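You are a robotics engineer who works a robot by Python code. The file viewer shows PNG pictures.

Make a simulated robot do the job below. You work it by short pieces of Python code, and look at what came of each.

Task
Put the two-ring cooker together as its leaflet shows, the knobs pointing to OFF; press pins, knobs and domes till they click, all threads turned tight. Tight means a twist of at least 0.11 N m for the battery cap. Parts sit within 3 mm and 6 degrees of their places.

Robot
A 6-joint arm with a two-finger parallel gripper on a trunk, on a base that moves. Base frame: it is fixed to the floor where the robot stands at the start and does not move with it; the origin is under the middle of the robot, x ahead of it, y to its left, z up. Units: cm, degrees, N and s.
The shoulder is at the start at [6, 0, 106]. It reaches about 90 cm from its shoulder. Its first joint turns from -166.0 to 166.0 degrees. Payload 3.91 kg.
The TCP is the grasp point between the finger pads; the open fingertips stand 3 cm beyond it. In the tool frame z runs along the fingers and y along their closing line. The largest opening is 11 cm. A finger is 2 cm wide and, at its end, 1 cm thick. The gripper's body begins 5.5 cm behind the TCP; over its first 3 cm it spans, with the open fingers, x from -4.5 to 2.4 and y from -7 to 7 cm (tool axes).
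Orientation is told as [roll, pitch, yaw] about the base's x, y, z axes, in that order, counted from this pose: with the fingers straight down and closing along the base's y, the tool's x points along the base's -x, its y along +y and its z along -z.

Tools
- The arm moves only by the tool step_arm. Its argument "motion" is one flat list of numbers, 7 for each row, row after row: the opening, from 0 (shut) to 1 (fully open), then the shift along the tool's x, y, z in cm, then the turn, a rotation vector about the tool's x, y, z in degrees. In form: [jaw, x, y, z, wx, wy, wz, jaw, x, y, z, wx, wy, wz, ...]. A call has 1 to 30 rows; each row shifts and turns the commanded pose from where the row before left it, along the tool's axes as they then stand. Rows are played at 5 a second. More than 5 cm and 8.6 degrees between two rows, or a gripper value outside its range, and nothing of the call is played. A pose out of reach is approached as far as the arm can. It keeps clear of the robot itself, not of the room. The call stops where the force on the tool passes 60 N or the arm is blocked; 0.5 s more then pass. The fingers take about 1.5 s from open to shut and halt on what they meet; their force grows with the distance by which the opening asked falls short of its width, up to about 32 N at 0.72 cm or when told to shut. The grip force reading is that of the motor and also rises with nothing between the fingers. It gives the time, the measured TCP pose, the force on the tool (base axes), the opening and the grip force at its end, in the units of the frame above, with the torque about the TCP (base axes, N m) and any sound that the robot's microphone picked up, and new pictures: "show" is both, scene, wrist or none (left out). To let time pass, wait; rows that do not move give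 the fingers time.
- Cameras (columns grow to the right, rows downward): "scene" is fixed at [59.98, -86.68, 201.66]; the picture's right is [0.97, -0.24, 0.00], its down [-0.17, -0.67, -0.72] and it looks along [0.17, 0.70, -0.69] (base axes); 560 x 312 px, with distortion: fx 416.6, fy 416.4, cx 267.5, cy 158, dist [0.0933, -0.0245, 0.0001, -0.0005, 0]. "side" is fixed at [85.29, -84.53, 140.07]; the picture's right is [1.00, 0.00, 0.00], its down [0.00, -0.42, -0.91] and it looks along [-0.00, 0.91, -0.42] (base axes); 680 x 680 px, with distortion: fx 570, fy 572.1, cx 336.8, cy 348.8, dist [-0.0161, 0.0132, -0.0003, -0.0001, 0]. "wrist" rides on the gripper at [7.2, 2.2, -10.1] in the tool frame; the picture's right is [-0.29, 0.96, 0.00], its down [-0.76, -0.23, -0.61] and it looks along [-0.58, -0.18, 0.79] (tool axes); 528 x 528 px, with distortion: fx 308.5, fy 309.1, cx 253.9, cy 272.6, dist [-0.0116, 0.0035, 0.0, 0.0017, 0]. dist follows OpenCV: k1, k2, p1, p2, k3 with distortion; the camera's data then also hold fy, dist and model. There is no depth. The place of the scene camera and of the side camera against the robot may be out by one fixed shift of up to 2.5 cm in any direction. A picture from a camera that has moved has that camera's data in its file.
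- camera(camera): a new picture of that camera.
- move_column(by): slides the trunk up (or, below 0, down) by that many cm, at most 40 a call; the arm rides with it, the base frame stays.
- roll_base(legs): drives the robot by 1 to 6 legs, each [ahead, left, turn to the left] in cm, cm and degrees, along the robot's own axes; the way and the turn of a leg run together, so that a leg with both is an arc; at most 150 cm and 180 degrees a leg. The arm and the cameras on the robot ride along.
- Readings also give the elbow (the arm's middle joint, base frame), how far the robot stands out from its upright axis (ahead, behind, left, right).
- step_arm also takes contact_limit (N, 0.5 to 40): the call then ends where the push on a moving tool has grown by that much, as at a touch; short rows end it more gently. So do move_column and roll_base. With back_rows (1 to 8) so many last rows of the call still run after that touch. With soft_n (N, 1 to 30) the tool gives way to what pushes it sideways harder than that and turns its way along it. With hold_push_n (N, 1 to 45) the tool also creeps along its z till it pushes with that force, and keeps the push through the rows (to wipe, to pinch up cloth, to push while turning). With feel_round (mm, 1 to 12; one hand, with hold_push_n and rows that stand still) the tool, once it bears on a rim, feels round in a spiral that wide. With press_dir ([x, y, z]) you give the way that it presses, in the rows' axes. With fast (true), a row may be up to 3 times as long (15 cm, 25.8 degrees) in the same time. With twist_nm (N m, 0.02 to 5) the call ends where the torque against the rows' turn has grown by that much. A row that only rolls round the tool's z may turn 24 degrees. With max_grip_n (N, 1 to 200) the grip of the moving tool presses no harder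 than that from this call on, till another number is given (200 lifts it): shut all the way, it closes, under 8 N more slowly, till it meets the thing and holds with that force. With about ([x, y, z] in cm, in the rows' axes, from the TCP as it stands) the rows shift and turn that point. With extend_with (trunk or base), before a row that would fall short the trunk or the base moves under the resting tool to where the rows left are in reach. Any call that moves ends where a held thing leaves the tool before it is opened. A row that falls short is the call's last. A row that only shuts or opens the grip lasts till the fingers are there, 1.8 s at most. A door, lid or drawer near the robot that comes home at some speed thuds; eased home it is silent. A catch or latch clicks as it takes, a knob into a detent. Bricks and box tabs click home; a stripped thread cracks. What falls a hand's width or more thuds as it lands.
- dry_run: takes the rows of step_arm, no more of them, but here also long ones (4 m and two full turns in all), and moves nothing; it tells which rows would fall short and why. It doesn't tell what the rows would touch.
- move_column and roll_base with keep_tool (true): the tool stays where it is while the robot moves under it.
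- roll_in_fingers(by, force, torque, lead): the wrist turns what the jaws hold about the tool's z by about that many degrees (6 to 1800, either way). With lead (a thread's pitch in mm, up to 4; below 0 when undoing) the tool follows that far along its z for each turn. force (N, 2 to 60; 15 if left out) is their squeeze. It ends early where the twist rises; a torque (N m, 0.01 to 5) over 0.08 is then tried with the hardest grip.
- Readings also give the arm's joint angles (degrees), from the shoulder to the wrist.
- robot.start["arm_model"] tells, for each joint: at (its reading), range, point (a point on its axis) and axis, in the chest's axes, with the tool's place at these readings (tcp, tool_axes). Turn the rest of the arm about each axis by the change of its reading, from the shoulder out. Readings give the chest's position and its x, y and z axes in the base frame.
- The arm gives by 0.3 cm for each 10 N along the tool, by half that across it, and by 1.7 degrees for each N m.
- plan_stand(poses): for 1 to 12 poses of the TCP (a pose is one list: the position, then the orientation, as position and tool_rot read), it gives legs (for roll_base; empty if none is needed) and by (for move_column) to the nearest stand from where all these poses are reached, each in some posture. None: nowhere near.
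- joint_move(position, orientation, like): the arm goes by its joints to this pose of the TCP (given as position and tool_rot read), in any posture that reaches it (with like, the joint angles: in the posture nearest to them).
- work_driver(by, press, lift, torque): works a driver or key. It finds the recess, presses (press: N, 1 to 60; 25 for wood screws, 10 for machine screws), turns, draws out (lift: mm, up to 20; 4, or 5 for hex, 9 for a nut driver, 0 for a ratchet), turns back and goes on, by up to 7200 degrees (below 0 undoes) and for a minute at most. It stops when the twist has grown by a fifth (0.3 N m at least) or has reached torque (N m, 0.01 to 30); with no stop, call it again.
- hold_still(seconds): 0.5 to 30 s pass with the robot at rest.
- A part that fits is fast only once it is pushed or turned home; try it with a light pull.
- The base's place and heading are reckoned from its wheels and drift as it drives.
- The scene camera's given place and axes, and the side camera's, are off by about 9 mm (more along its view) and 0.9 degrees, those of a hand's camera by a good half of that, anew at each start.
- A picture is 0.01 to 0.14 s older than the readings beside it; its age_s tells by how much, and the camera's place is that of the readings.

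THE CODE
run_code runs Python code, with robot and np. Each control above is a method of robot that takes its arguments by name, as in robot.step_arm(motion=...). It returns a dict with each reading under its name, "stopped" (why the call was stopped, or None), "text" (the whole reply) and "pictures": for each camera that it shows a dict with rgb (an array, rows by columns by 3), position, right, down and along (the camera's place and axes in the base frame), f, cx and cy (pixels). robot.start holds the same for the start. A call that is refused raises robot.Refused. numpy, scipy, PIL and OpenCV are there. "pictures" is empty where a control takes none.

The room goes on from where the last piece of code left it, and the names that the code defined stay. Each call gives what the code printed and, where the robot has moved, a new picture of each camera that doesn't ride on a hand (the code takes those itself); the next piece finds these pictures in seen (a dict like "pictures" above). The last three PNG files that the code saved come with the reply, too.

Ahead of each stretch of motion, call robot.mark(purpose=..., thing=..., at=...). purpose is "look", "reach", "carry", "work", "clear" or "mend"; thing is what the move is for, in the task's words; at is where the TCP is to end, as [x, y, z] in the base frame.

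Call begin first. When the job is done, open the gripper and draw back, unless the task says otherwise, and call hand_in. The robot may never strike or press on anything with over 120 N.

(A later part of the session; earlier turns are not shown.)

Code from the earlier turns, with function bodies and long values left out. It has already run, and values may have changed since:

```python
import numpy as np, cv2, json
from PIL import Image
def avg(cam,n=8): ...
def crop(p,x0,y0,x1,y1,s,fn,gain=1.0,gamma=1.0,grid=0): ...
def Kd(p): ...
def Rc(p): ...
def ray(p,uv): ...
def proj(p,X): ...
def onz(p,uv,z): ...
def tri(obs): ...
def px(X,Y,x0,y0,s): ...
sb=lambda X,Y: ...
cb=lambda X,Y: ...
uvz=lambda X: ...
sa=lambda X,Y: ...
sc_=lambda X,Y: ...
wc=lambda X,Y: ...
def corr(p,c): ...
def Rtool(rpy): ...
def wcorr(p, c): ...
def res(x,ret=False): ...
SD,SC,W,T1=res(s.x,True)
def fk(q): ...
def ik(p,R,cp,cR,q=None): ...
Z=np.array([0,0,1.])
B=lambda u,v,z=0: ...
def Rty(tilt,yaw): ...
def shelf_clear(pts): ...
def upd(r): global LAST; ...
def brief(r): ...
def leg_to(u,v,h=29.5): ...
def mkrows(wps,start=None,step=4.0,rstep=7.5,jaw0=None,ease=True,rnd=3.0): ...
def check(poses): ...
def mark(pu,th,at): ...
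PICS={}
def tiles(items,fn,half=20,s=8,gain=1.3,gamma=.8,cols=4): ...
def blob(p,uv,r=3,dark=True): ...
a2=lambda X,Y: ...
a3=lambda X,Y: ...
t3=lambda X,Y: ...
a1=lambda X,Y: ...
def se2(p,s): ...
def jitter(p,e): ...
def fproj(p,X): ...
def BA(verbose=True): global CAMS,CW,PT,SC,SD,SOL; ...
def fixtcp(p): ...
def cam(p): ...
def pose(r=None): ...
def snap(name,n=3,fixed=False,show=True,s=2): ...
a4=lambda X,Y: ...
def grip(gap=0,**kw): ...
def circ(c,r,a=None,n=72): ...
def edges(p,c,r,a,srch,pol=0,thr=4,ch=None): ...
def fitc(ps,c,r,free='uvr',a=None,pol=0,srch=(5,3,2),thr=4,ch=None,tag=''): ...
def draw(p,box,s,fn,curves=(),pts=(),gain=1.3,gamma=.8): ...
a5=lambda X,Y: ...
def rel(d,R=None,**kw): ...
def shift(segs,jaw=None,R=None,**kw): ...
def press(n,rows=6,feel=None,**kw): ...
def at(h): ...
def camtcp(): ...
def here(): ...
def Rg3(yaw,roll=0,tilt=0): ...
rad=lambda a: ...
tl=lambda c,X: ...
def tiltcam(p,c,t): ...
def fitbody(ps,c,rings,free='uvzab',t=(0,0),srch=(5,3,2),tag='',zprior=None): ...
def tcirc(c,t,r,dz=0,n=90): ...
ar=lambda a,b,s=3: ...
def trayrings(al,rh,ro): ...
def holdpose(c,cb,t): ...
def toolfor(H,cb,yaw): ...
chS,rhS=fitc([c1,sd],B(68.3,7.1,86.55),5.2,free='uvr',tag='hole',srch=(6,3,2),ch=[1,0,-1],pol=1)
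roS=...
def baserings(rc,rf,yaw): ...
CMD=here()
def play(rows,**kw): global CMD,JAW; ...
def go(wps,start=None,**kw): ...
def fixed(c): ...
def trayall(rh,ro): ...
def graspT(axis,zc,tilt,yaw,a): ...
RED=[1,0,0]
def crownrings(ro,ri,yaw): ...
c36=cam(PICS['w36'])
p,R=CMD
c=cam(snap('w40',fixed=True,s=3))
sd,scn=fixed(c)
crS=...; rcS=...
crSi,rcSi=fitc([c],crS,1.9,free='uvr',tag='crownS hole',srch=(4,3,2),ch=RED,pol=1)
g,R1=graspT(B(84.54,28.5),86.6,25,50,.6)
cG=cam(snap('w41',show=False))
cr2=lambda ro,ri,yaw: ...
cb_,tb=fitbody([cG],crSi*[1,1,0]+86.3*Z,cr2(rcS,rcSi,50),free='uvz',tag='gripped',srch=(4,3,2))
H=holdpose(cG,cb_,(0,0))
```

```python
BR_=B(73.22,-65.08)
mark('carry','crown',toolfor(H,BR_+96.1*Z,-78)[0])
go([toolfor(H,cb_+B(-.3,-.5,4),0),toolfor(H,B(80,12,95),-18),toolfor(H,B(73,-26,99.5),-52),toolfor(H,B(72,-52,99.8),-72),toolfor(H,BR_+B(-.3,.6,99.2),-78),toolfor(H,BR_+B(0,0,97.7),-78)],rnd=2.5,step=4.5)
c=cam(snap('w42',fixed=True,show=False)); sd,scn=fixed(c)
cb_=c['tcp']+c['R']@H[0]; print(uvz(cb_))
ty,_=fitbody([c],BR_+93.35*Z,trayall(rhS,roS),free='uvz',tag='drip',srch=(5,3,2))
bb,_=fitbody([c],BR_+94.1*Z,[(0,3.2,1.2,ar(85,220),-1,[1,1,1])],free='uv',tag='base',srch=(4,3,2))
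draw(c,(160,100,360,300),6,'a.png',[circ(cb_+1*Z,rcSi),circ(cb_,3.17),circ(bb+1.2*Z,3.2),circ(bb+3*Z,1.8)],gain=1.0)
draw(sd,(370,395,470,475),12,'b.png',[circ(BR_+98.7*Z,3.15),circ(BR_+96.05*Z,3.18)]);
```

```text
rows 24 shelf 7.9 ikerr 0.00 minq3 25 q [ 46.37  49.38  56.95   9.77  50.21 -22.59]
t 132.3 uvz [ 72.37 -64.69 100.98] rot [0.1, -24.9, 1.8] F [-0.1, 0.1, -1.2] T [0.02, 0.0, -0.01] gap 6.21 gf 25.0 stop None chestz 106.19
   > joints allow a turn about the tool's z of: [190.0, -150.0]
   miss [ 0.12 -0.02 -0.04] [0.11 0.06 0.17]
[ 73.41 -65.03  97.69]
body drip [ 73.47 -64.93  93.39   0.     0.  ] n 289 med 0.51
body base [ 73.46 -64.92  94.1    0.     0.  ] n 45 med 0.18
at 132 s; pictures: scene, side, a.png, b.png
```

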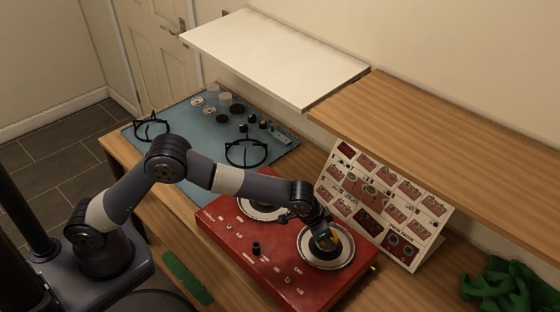

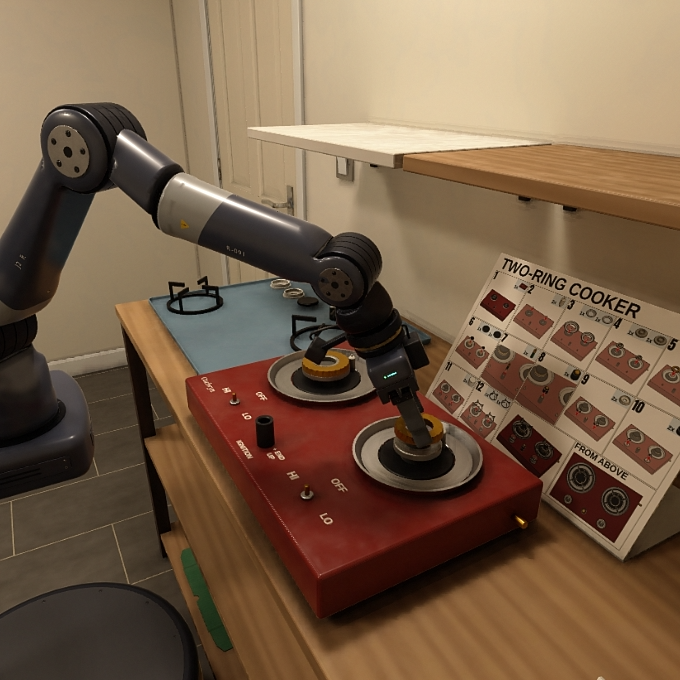

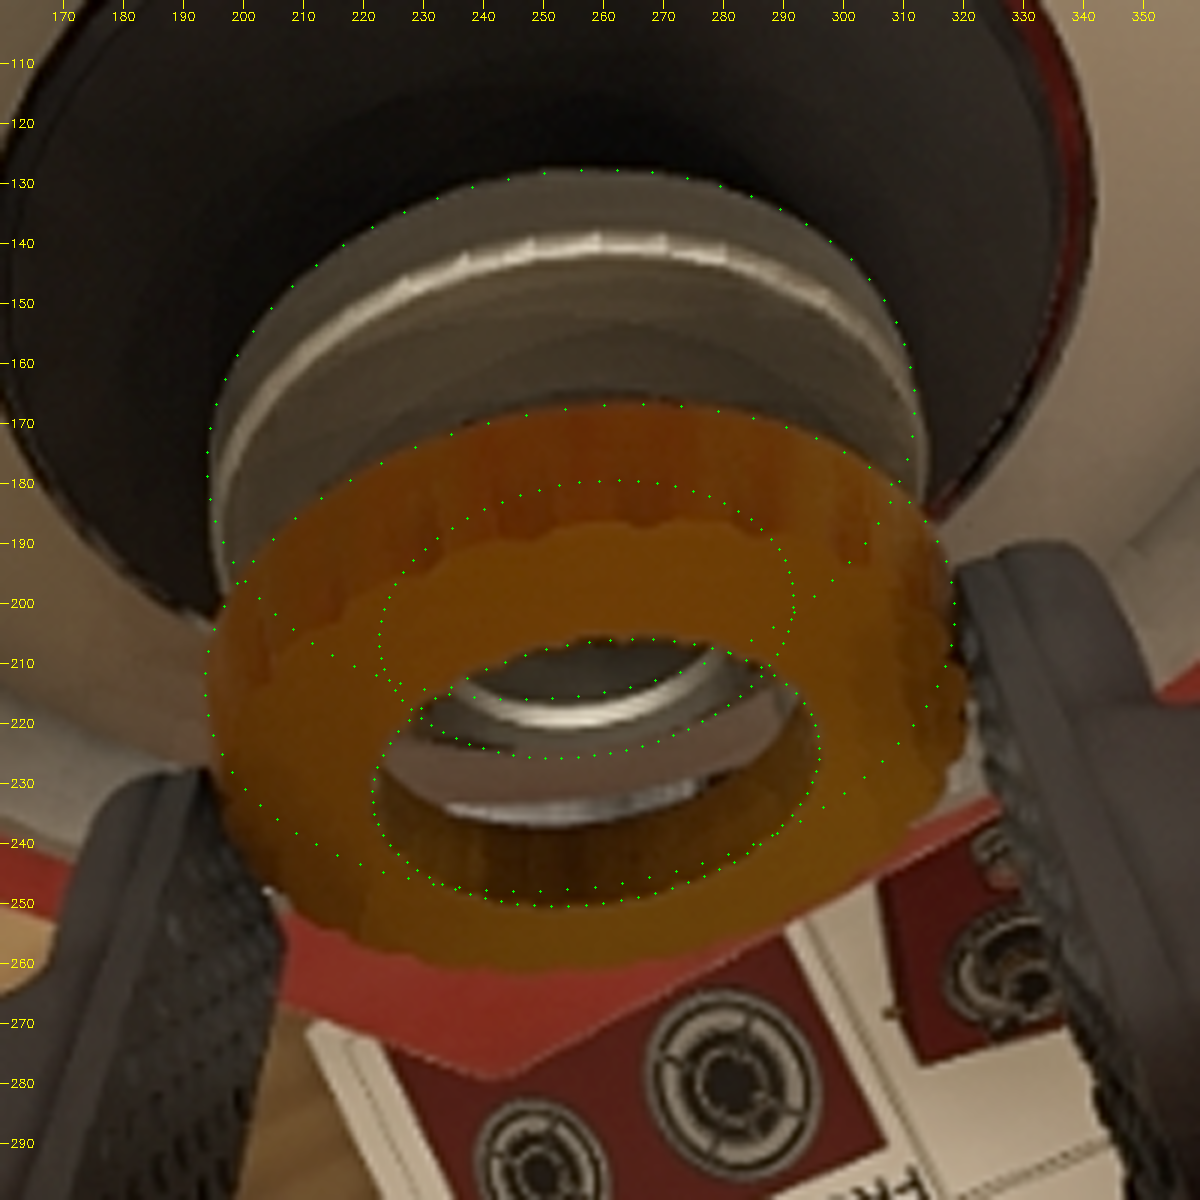

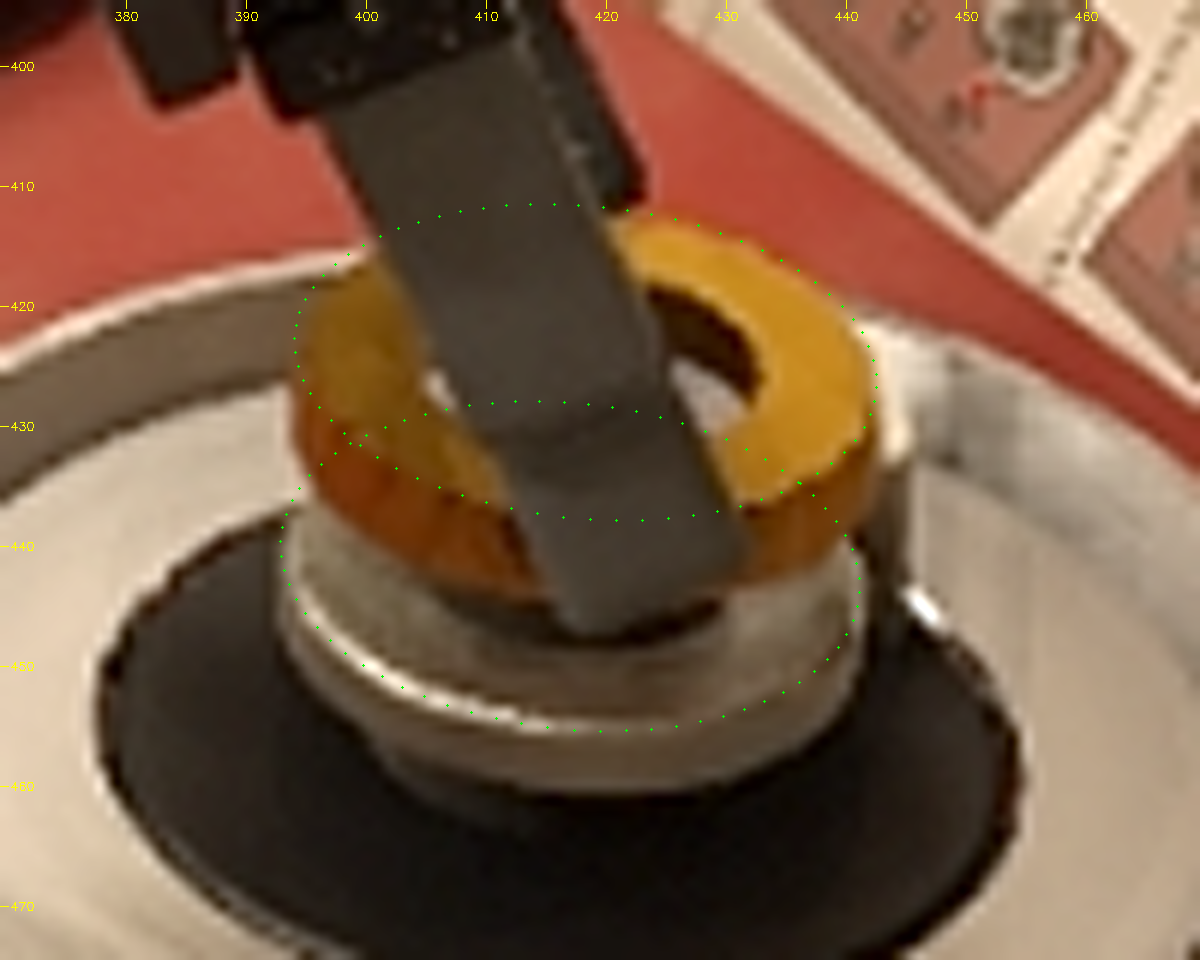

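```python
r=shift([(B(.05,.1,-.15),1),(B(0,0,-1.9),6)],contact_limit=4); print('bottom',at(H[0]))
c=cam(snap('w43',fixed=True,show=False)); sd,scn=fixed(c)
crop(c,160,100,360,300,4,'a.png',1.1,.8,10); crop(sd,370,395,470,475,10,'b.png',1.3,.8,10)
c40=cam(PICS['w40']); c36=cam(PICS['w36']); c32=cam(PICS['w32'])
a=crop(c36,50,235,150,320,8,'c.png',2.2,.7,10); b=crop(c32,205,265,305,350,8,'c.png',2.2,.7,10)
d=crop(SD,290,280,370,312,20,'c.png',2.0,.7,10)
Image.fromarray(np.vstack([np.hstack([a,b]),d])).save('c.png')
```

```text
t 134.3 uvz [ 72.27 -64.56  99.4 ] rot [0.1, -24.9, 1.9] F [-0.3, 0.2, 0.4] T [-0.01, 0.0, 0.01] gap 6.21 gf 24.7 stop stopped in row 7: the force on the tool changed by as much as was asked; the commanded pose now lies on the row's line, as far along as the tool got chestz 106.19
   > joints allow a turn about the tool's z of: [190.0, -150.0]
   > stopped in row 7: the force on the tool changed by as much as was asked; the commanded pose now lies on the row's line, as far along as the tool got
bottom [ 73.2  -65.    96.07]
at 134 s; pictures: scene, side, a.png, b.png, c.png
```

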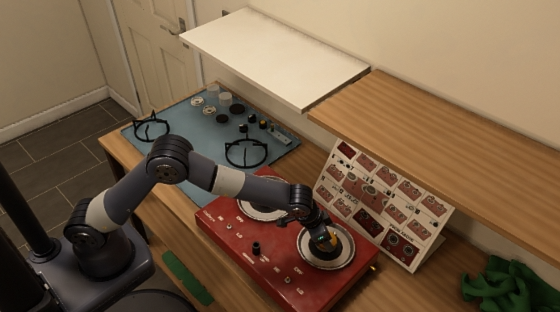

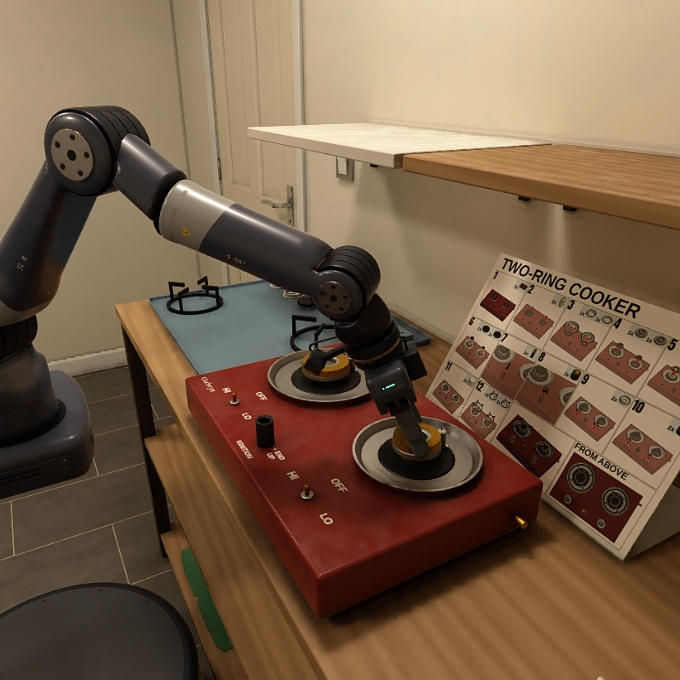

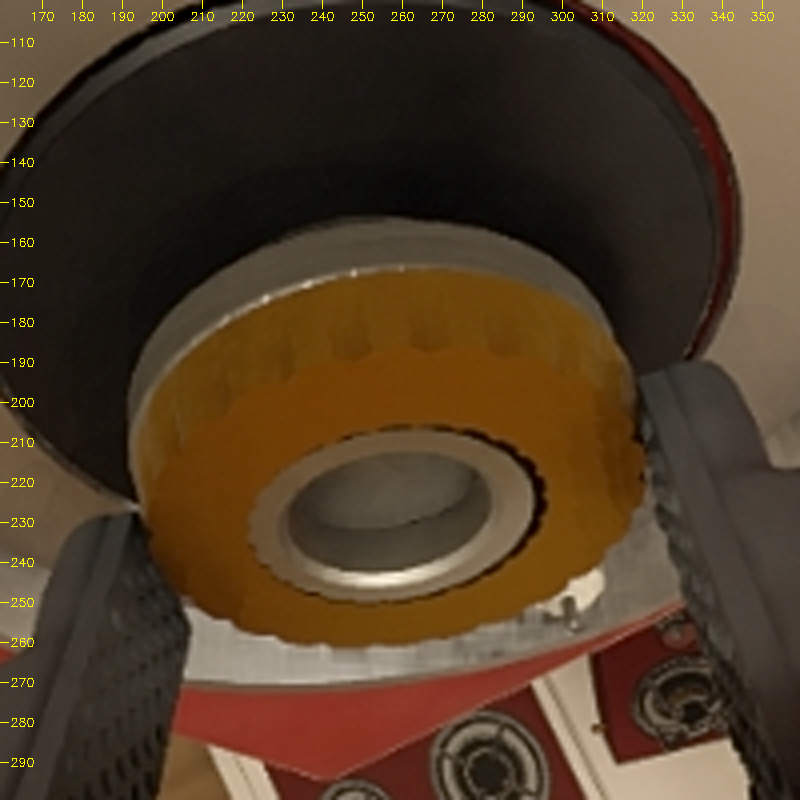

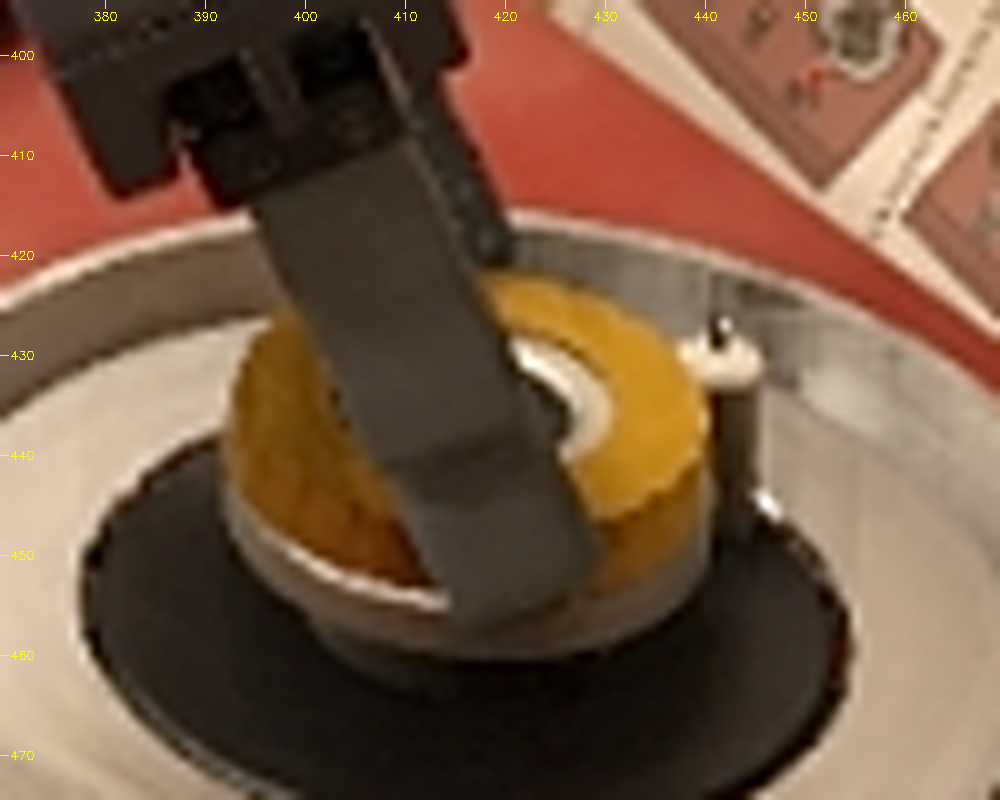

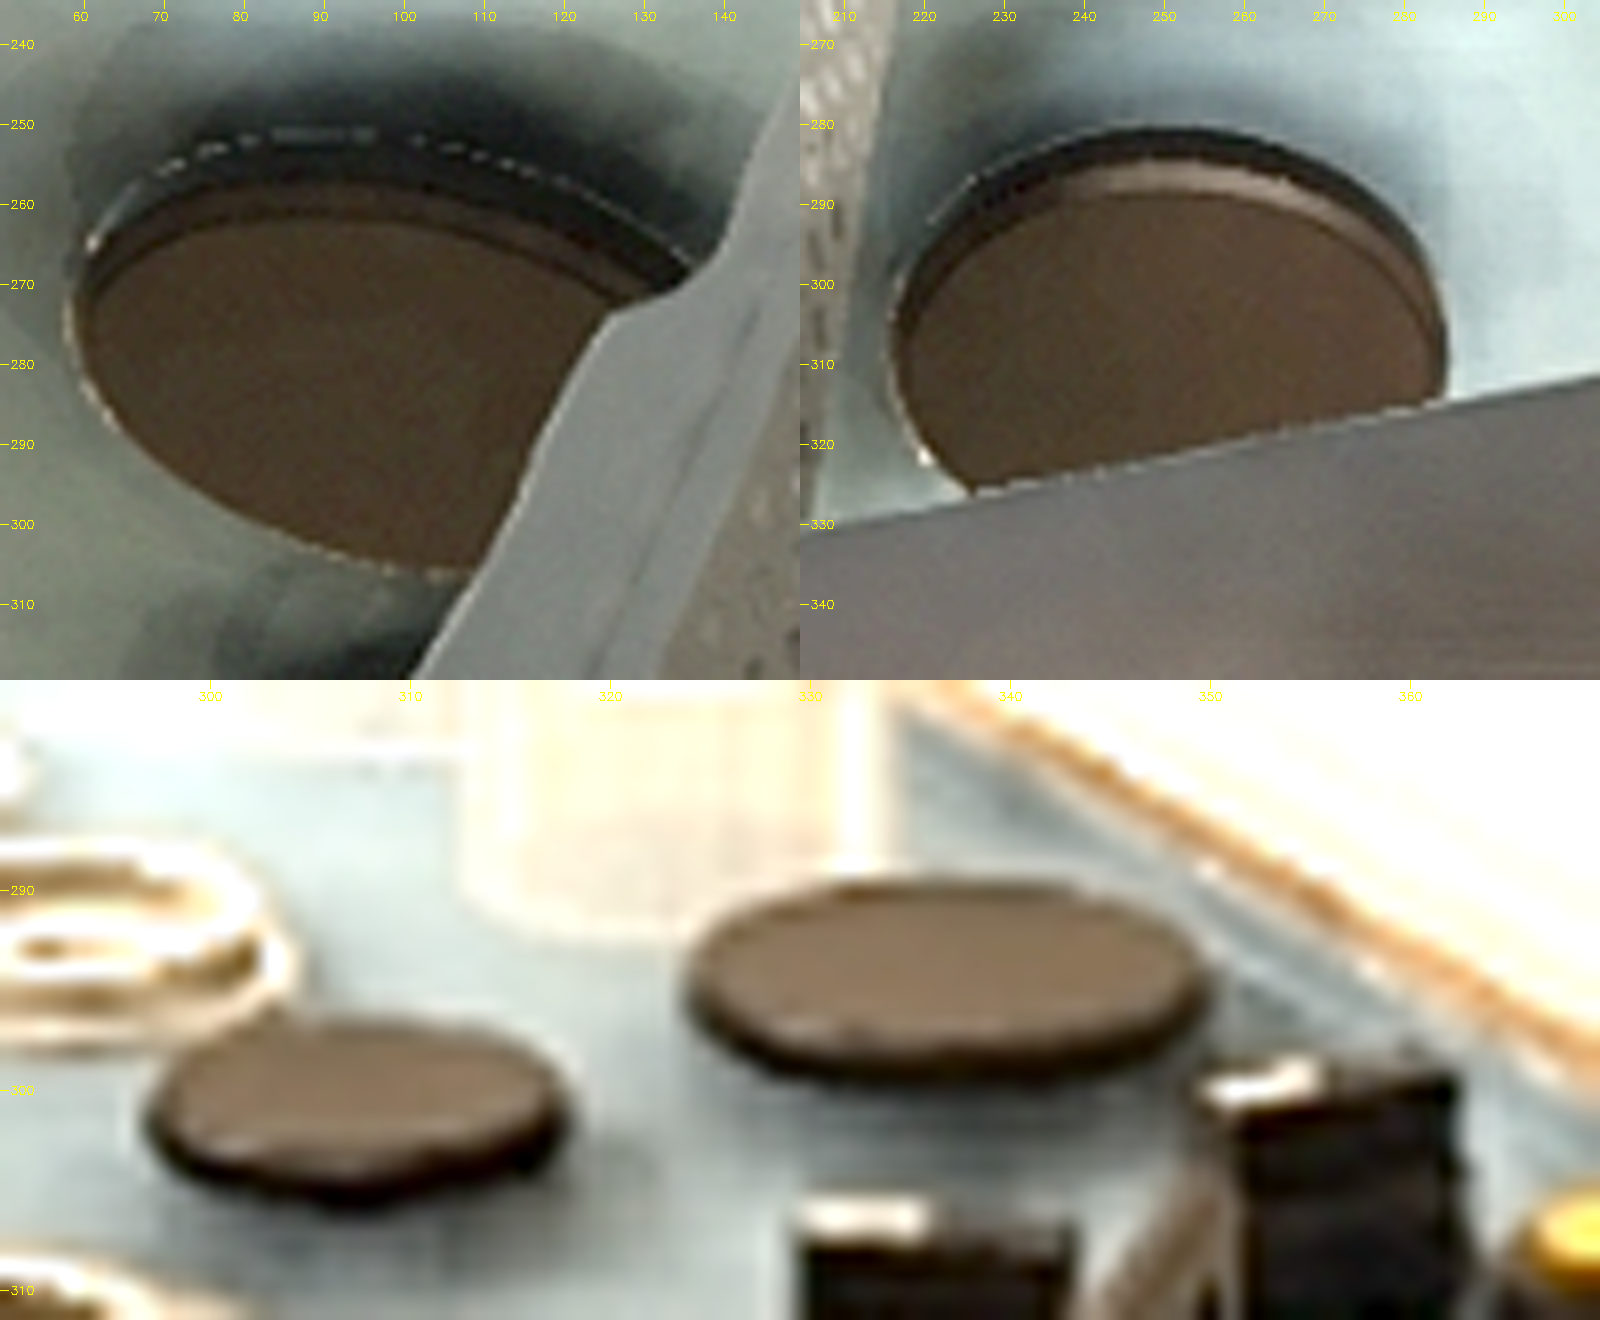

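```python
kS,rkS=fitc([c32,c36,SD,SC],B(93.65,10.1,87.7),2.65,free='uvzr',a=[ar(120,300),ar(0,200),ar(20,170),ar(-10,190)],tag='capS top',srch=(3,2,1.5))
kS0,rkS0=fitc([c32,c36],kS-.6*Z,2.85,free='zr',a=[ar(130,280),ar(100,200)],tag='capS foot',srch=(3,2,1.5))
p,R=CMD; mark('clear','crown',p+2.2*Z); grip(7.1)
g,R1=graspT(kS,86.8,21,24,.5)
mark('reach','burner cap',g)
go([(p+2.5*Z+B(-.4,.3),R,7.1),(B(72,-42,103),Rg3(-16,0,24),7.1),(B(82,-8,99),Rg3(14,0,22),7.1),(g-6*R1[:,2],R1,7.0),(g-3.0*R1[:,2],R1,7.0)],rnd=2.5,step=4.4)
c=cam(snap('w44',fixed=True,s=3)); sd,scn=fixed(c)
crop(c,170,110,360,270,7,'a.png',2.0,.7,10); crop(sd,370,395,470,475,8,'b.png',1.3,.8,10);
```

```text
fit capS top [93.69 10.41 87.64  2.72] n 162 med 0.24
fit capS foot [93.69 10.41 87.13  2.71] n 43 med 0.31
t 135.0 uvz [ 72.29 -64.52  99.44] rot [0.1, -24.8, 1.5] F [0.4, 0.0, -0.5] T [0.0, -0.01, 0.01] gap 7.11 gf 0.0 stop None chestz 106.19
   > mean force: [0.07, 0.11, 0.39]
   > joints allow a turn about the tool's z of: [190.0, -150.0]
rows 20 shelf 4.6 ikerr 0.00 minq3 29 q [-23.14  71.43  28.51   0.03  59.06  -0.26]
t 139.9 uvz [92.37  9.83 92.91] rot [0.2, -20.9, 53.4] F [0.5, 0.0, -0.3] T [0.0, 0.02, 0.01] gap 7.11 gf 0.0 stop None chestz 105.94
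   > joints allow a turn about the tool's z of: [170.0, -170.0]
   miss [0.27 0.2  0.1 ] [ 0.02  0.18 -0.07]
at 140 s; pictures: scene, side, w.png, a.png, b.png
```

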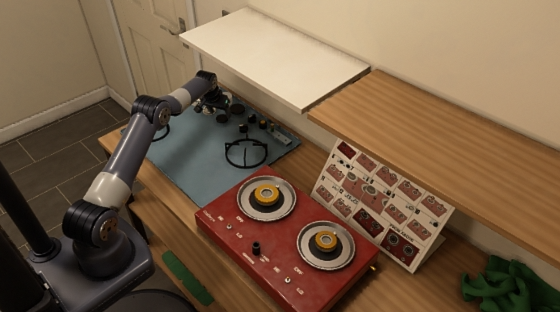

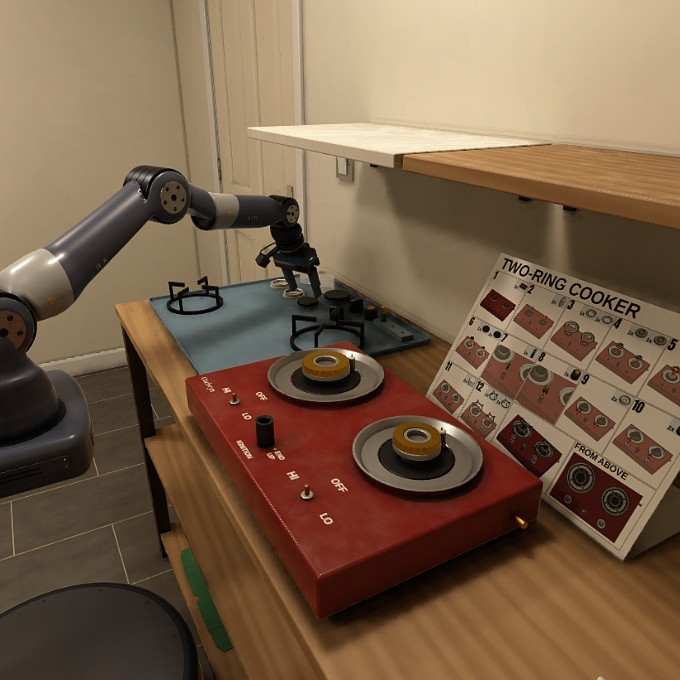

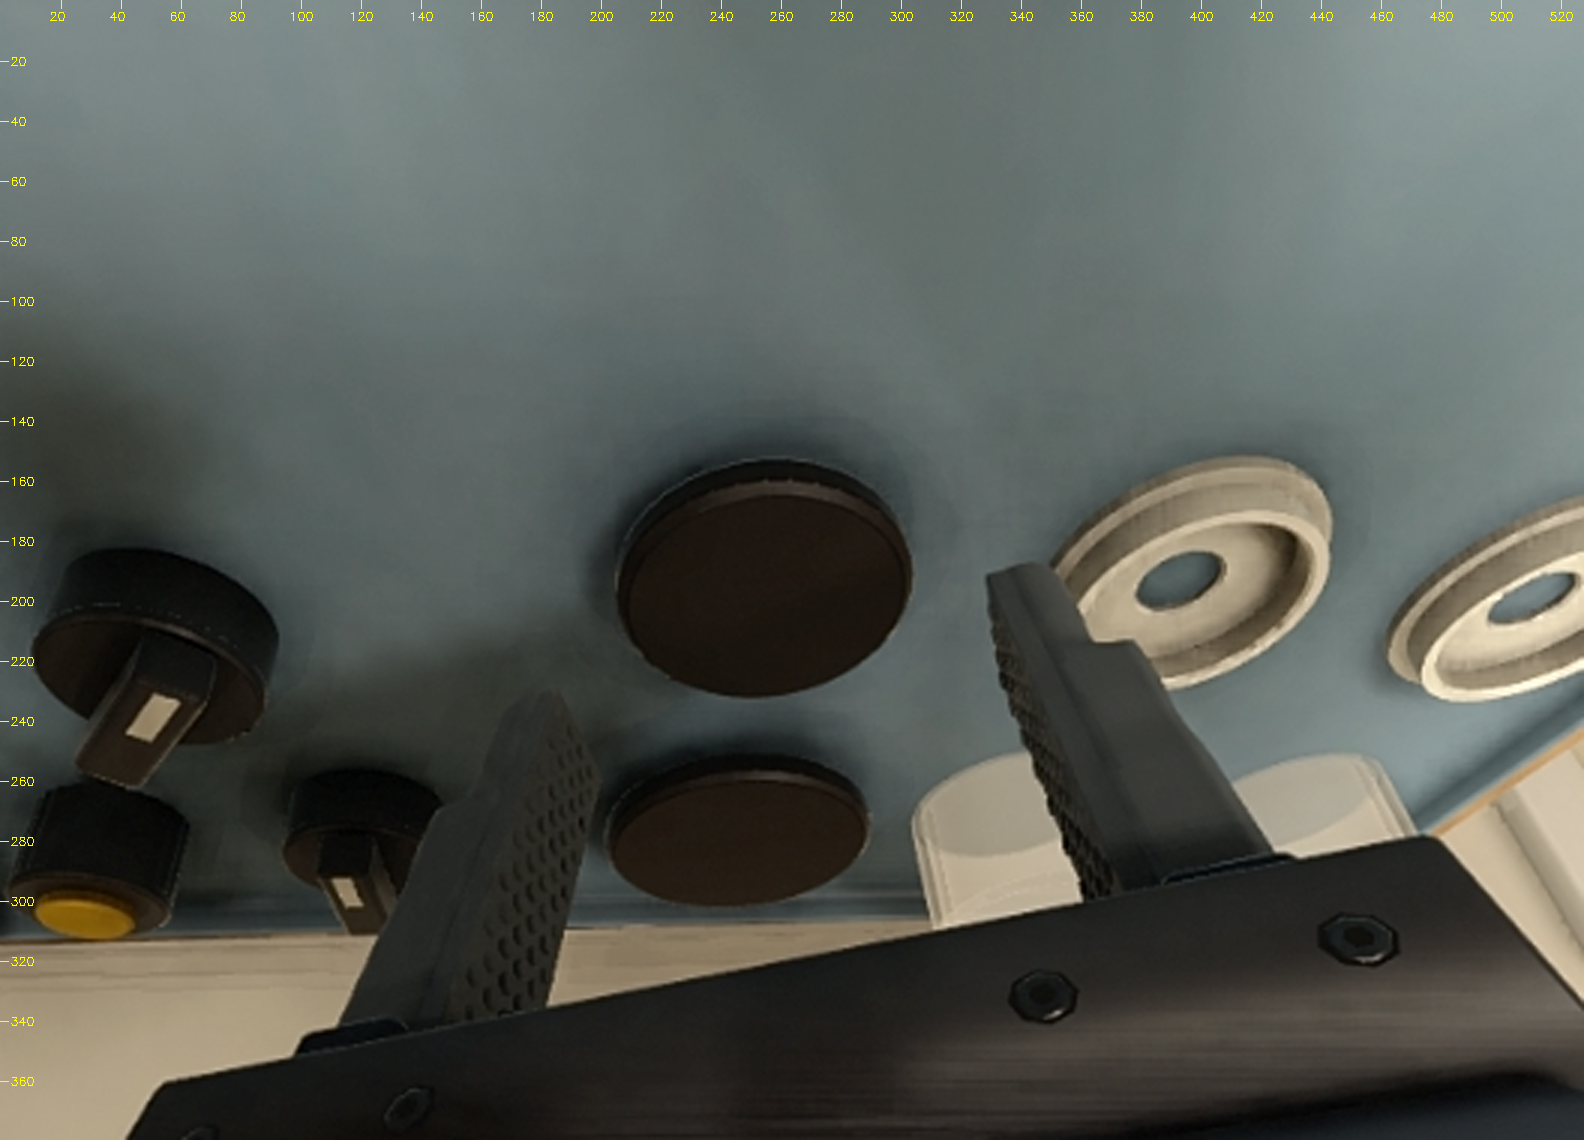

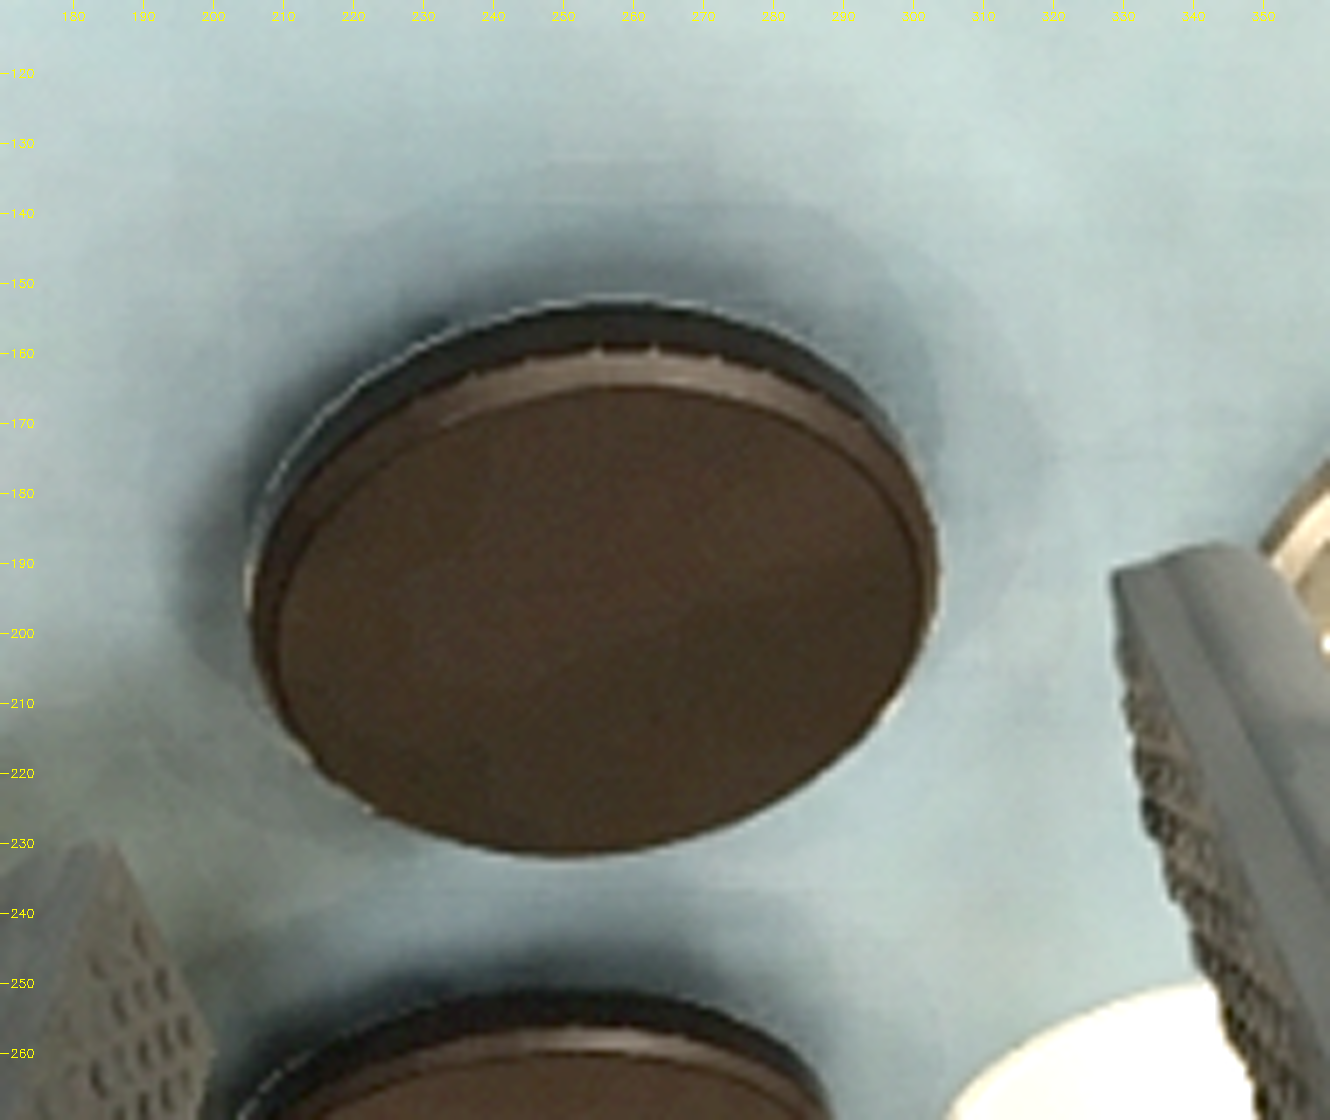

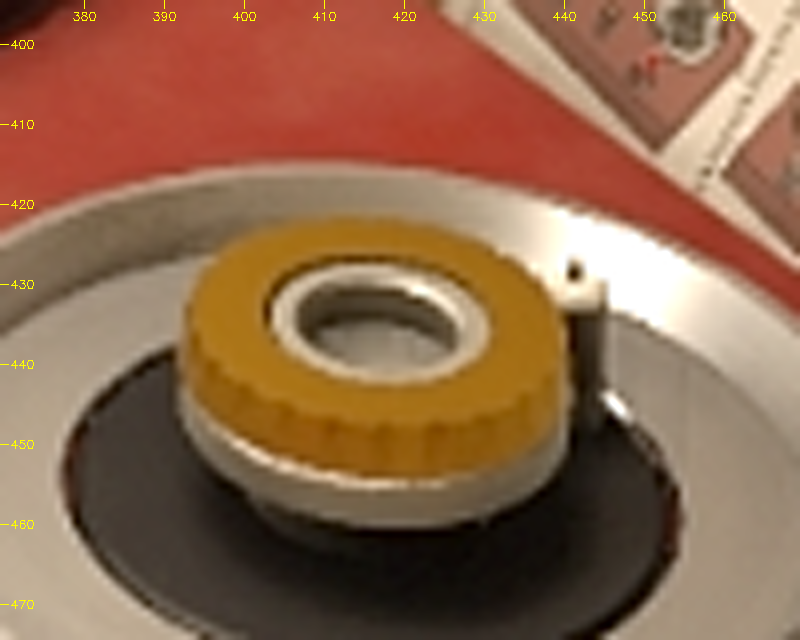

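```python
c44=c
kS,rkS=fitc([c,c32,c36],kS,2.68,free='uvzr',a=[ar(0,360),ar(120,300),ar(0,200)],tag='capS top',srch=(2,1.5,1.5),thr=2.5)
kS1,rkS1=fitc([c],kS-.15*Z,2.85,free='zr',a=[np.r_[ar(100,310)]],tag='capS shoulder',srch=(2,1.5,1.5),thr=2.5)
kS0,rkS0=fitc([c],kS-.65*Z,2.85,free='z',a=[ar(150,260)],tag='capS foot',srch=(3,2,1.5),pol=1)
kB,rkB=fitc([c,c40,SD,SC],B(102.75,11.1,87.64),3.5,free='uvzr',a=[ar(-70,110),ar(-30,100),ar(20,170),ar(-10,190)],tag='capB top',srch=(4,2,1.5),pol=1)
draw(c,(190,135,320,310),7,'a.png',[circ(kS,rkS),circ(kS1,rkS1),circ(kS0,rkS0),circ(kB,rkB)],gain=2,gamma=.7);
```

```text
fit capS top [93.93 10.52 87.52  2.79] n 173 med 0.41
fit capS shoulder [93.93 10.52 87.39  2.8 ] n 37 med 0.23
fit capS foot [93.93 10.52 87.13  2.85] n 33 med 0.28
fit capB top [103.    11.16  87.67   3.47] n 202 med 0.23
at 140 s; pictures: a.png
```

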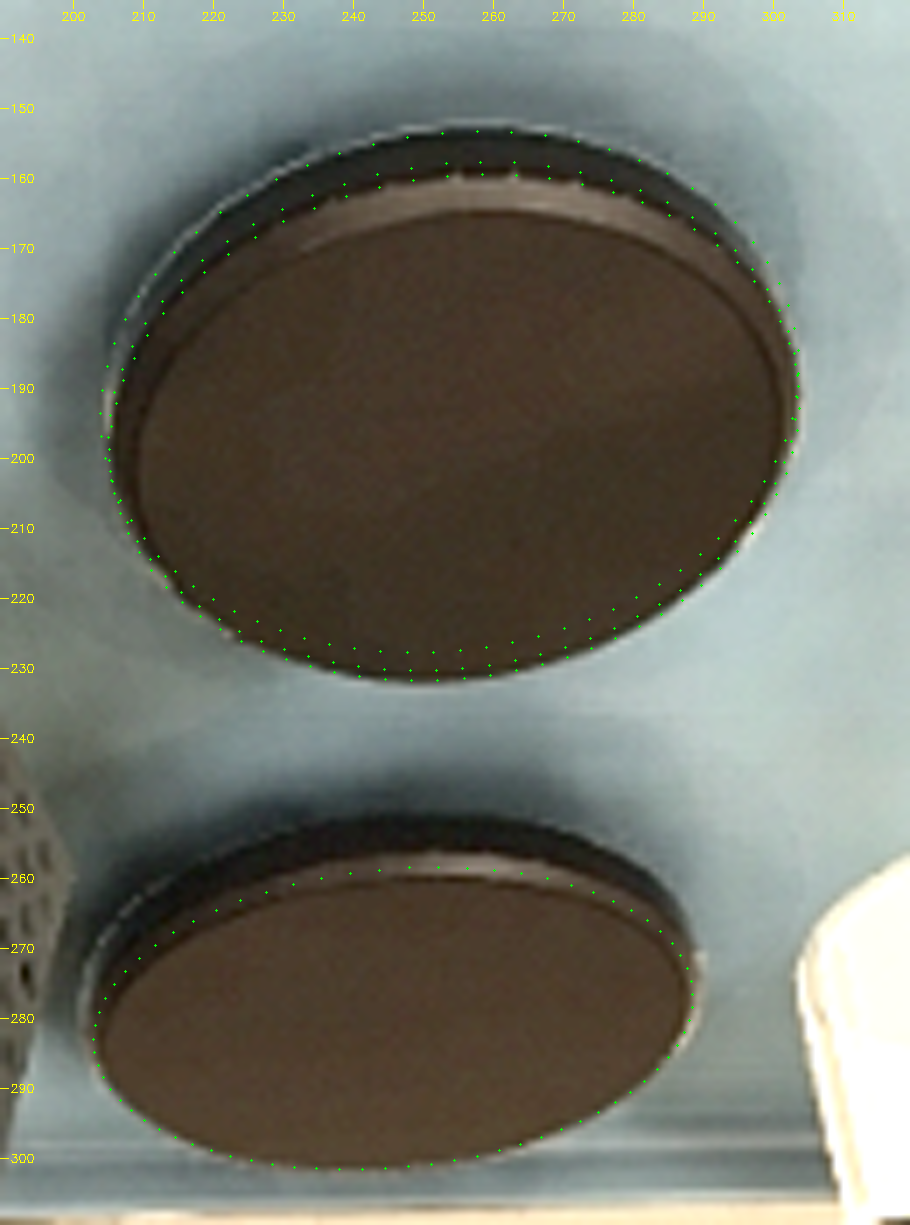

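```python
g,R1=graspT(B(93.85,10.48),86.82,21,24,.45)
go([(g-1.5*R1[:,2],R1,6.8),(g,R1,6.6)],step=1.6,rnd=1,contact_limit=6)
grip(0,max_grip_n=20)
cG=cam(snap('w45',show=False))
def caprings(r,yaw): return [(0,r,1.2,np.r_[ar(yaw-70,yaw+70),ar(yaw+130,yaw+230)],0,None),(0,r,.75,ar(yaw+130,yaw+230),1,[1,1,1])]
cb_,tb=fitbody([cG],B(93.85,10.48,86.3),caprings(2.8,24),free='uv',tag='gripped',srch=(3,2,1.5)); H=holdpose(cG,cb_,(0,0)); print(H[0])
draw(cG,(160,120,360,300),5,'a.png',[circ(cb_+1.2*Z,2.8),circ(cb_+.75*Z,2.8)],gain=2,gamma=.7)
BR_=B(73.18,-65.05)
mark('carry','burner cap',toolfor(H,BR_+96.4*Z,-52)[0])
go([toolfor(H,cb_+B(-.6,-.3,4),0),toolfor(H,B(83,-2,94.5),-10),toolfor(H,B(73,-28,99.5),-32),toolfor(H,B(72,-52,99.8),-47),toolfor(H,BR_+B(-.3,.6,99.2),-52),toolfor(H,BR_+B(0,0,97.8),-52)],rnd=2.5,step=4.5)
c=cam(snap('w46',fixed=True,show=False)); sd,scn=fixed(c)
cb_=c['tcp']+c['R']@H[0]; print(uvz(cb_))
ty,_=fitbody([c],BR_+93.35*Z,trayall(rhS,roS),free='uvz',tag='drip',srch=(5,3,2))
bb,_=fitbody([c],BR_+94.1*Z,[(0,3.2,1.2,ar(85,220),-1,[1,1,1])],free='uv',tag='base',srch=(4,3,2))
draw(c,(160,100,360,300),5,'c.png',[circ(cb_+1.2*Z,2.8),circ(cb_+.75*Z,2.8),circ(bb+1.2*Z,3.2)],gain=1.5)
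draw(sd,(370,395,470,475),10,'b.png',[circ(BR_+99*Z,2.8),circ(BR_+97.1*Z,3.15)]);
```

```text
rows 3 shelf 8.3 ikerr 0.00 minq3 23 q [-23.05  76.18  23.1    0.14  59.65  -0.37]
t 141.8 uvz [93.41 10.19 89.98] rot [0.2, -20.9, 53.4] F [0.4, 0.5, -0.6] T [-0.02, 0.02, 0.01] gap 6.56 gf 0.1 stop None chestz 105.94
   > joints allow a turn about the tool's z of: [170.0, -170.0]
   miss [ 0.08 -0.06 -0.01] [ 0.01  0.2  -0.06]
t 142.8 uvz [93.4  10.18 89.96] rot [0.4, -21.1, 53.3] F [-1.4, -1.4, 1.3] T [0.02, 0.01, -0.01] gap 5.5 gf 17.4 stop None chestz 105.95
   > mean force: [0.03, -0.16, -0.08]
   > joints allow a turn about the tool's z of: [170.0, -170.0]
body gripped [94.   10.43 86.3   0.    0.  ] n 103 med 0.58
[ 0.66 -0.06  3.64]
rows 21 shelf 5.2 ikerr 0.00 minq3 24 q [ 45.92  50.99  52.28   7.71  56.79 -20.31]
t 148.1 uvz [ 72.58 -64.85 101.33] rot [0.1, -21.0, 1.3] F [-0.5, 1.2, -1.5] T [0.04, 0.03, -0.01] gap 5.5 gf 17.5 stop None chestz 105.96
   > joints allow a turn about the tool's z of: [190.0, -150.0]
   miss [ 0.01 -0.14 -0.11] [-0.2   0.06 -0.16]
[ 73.21 -65.18  97.68]
body drip [ 73.31 -65.08  93.38   0.     0.  ] n 257 med 0.56
body base [ 73.24 -65.    94.1    0.     0.  ] n 45 med 0.12
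at 148 s; pictures: scene, side, a.png, c.png, b.png
```

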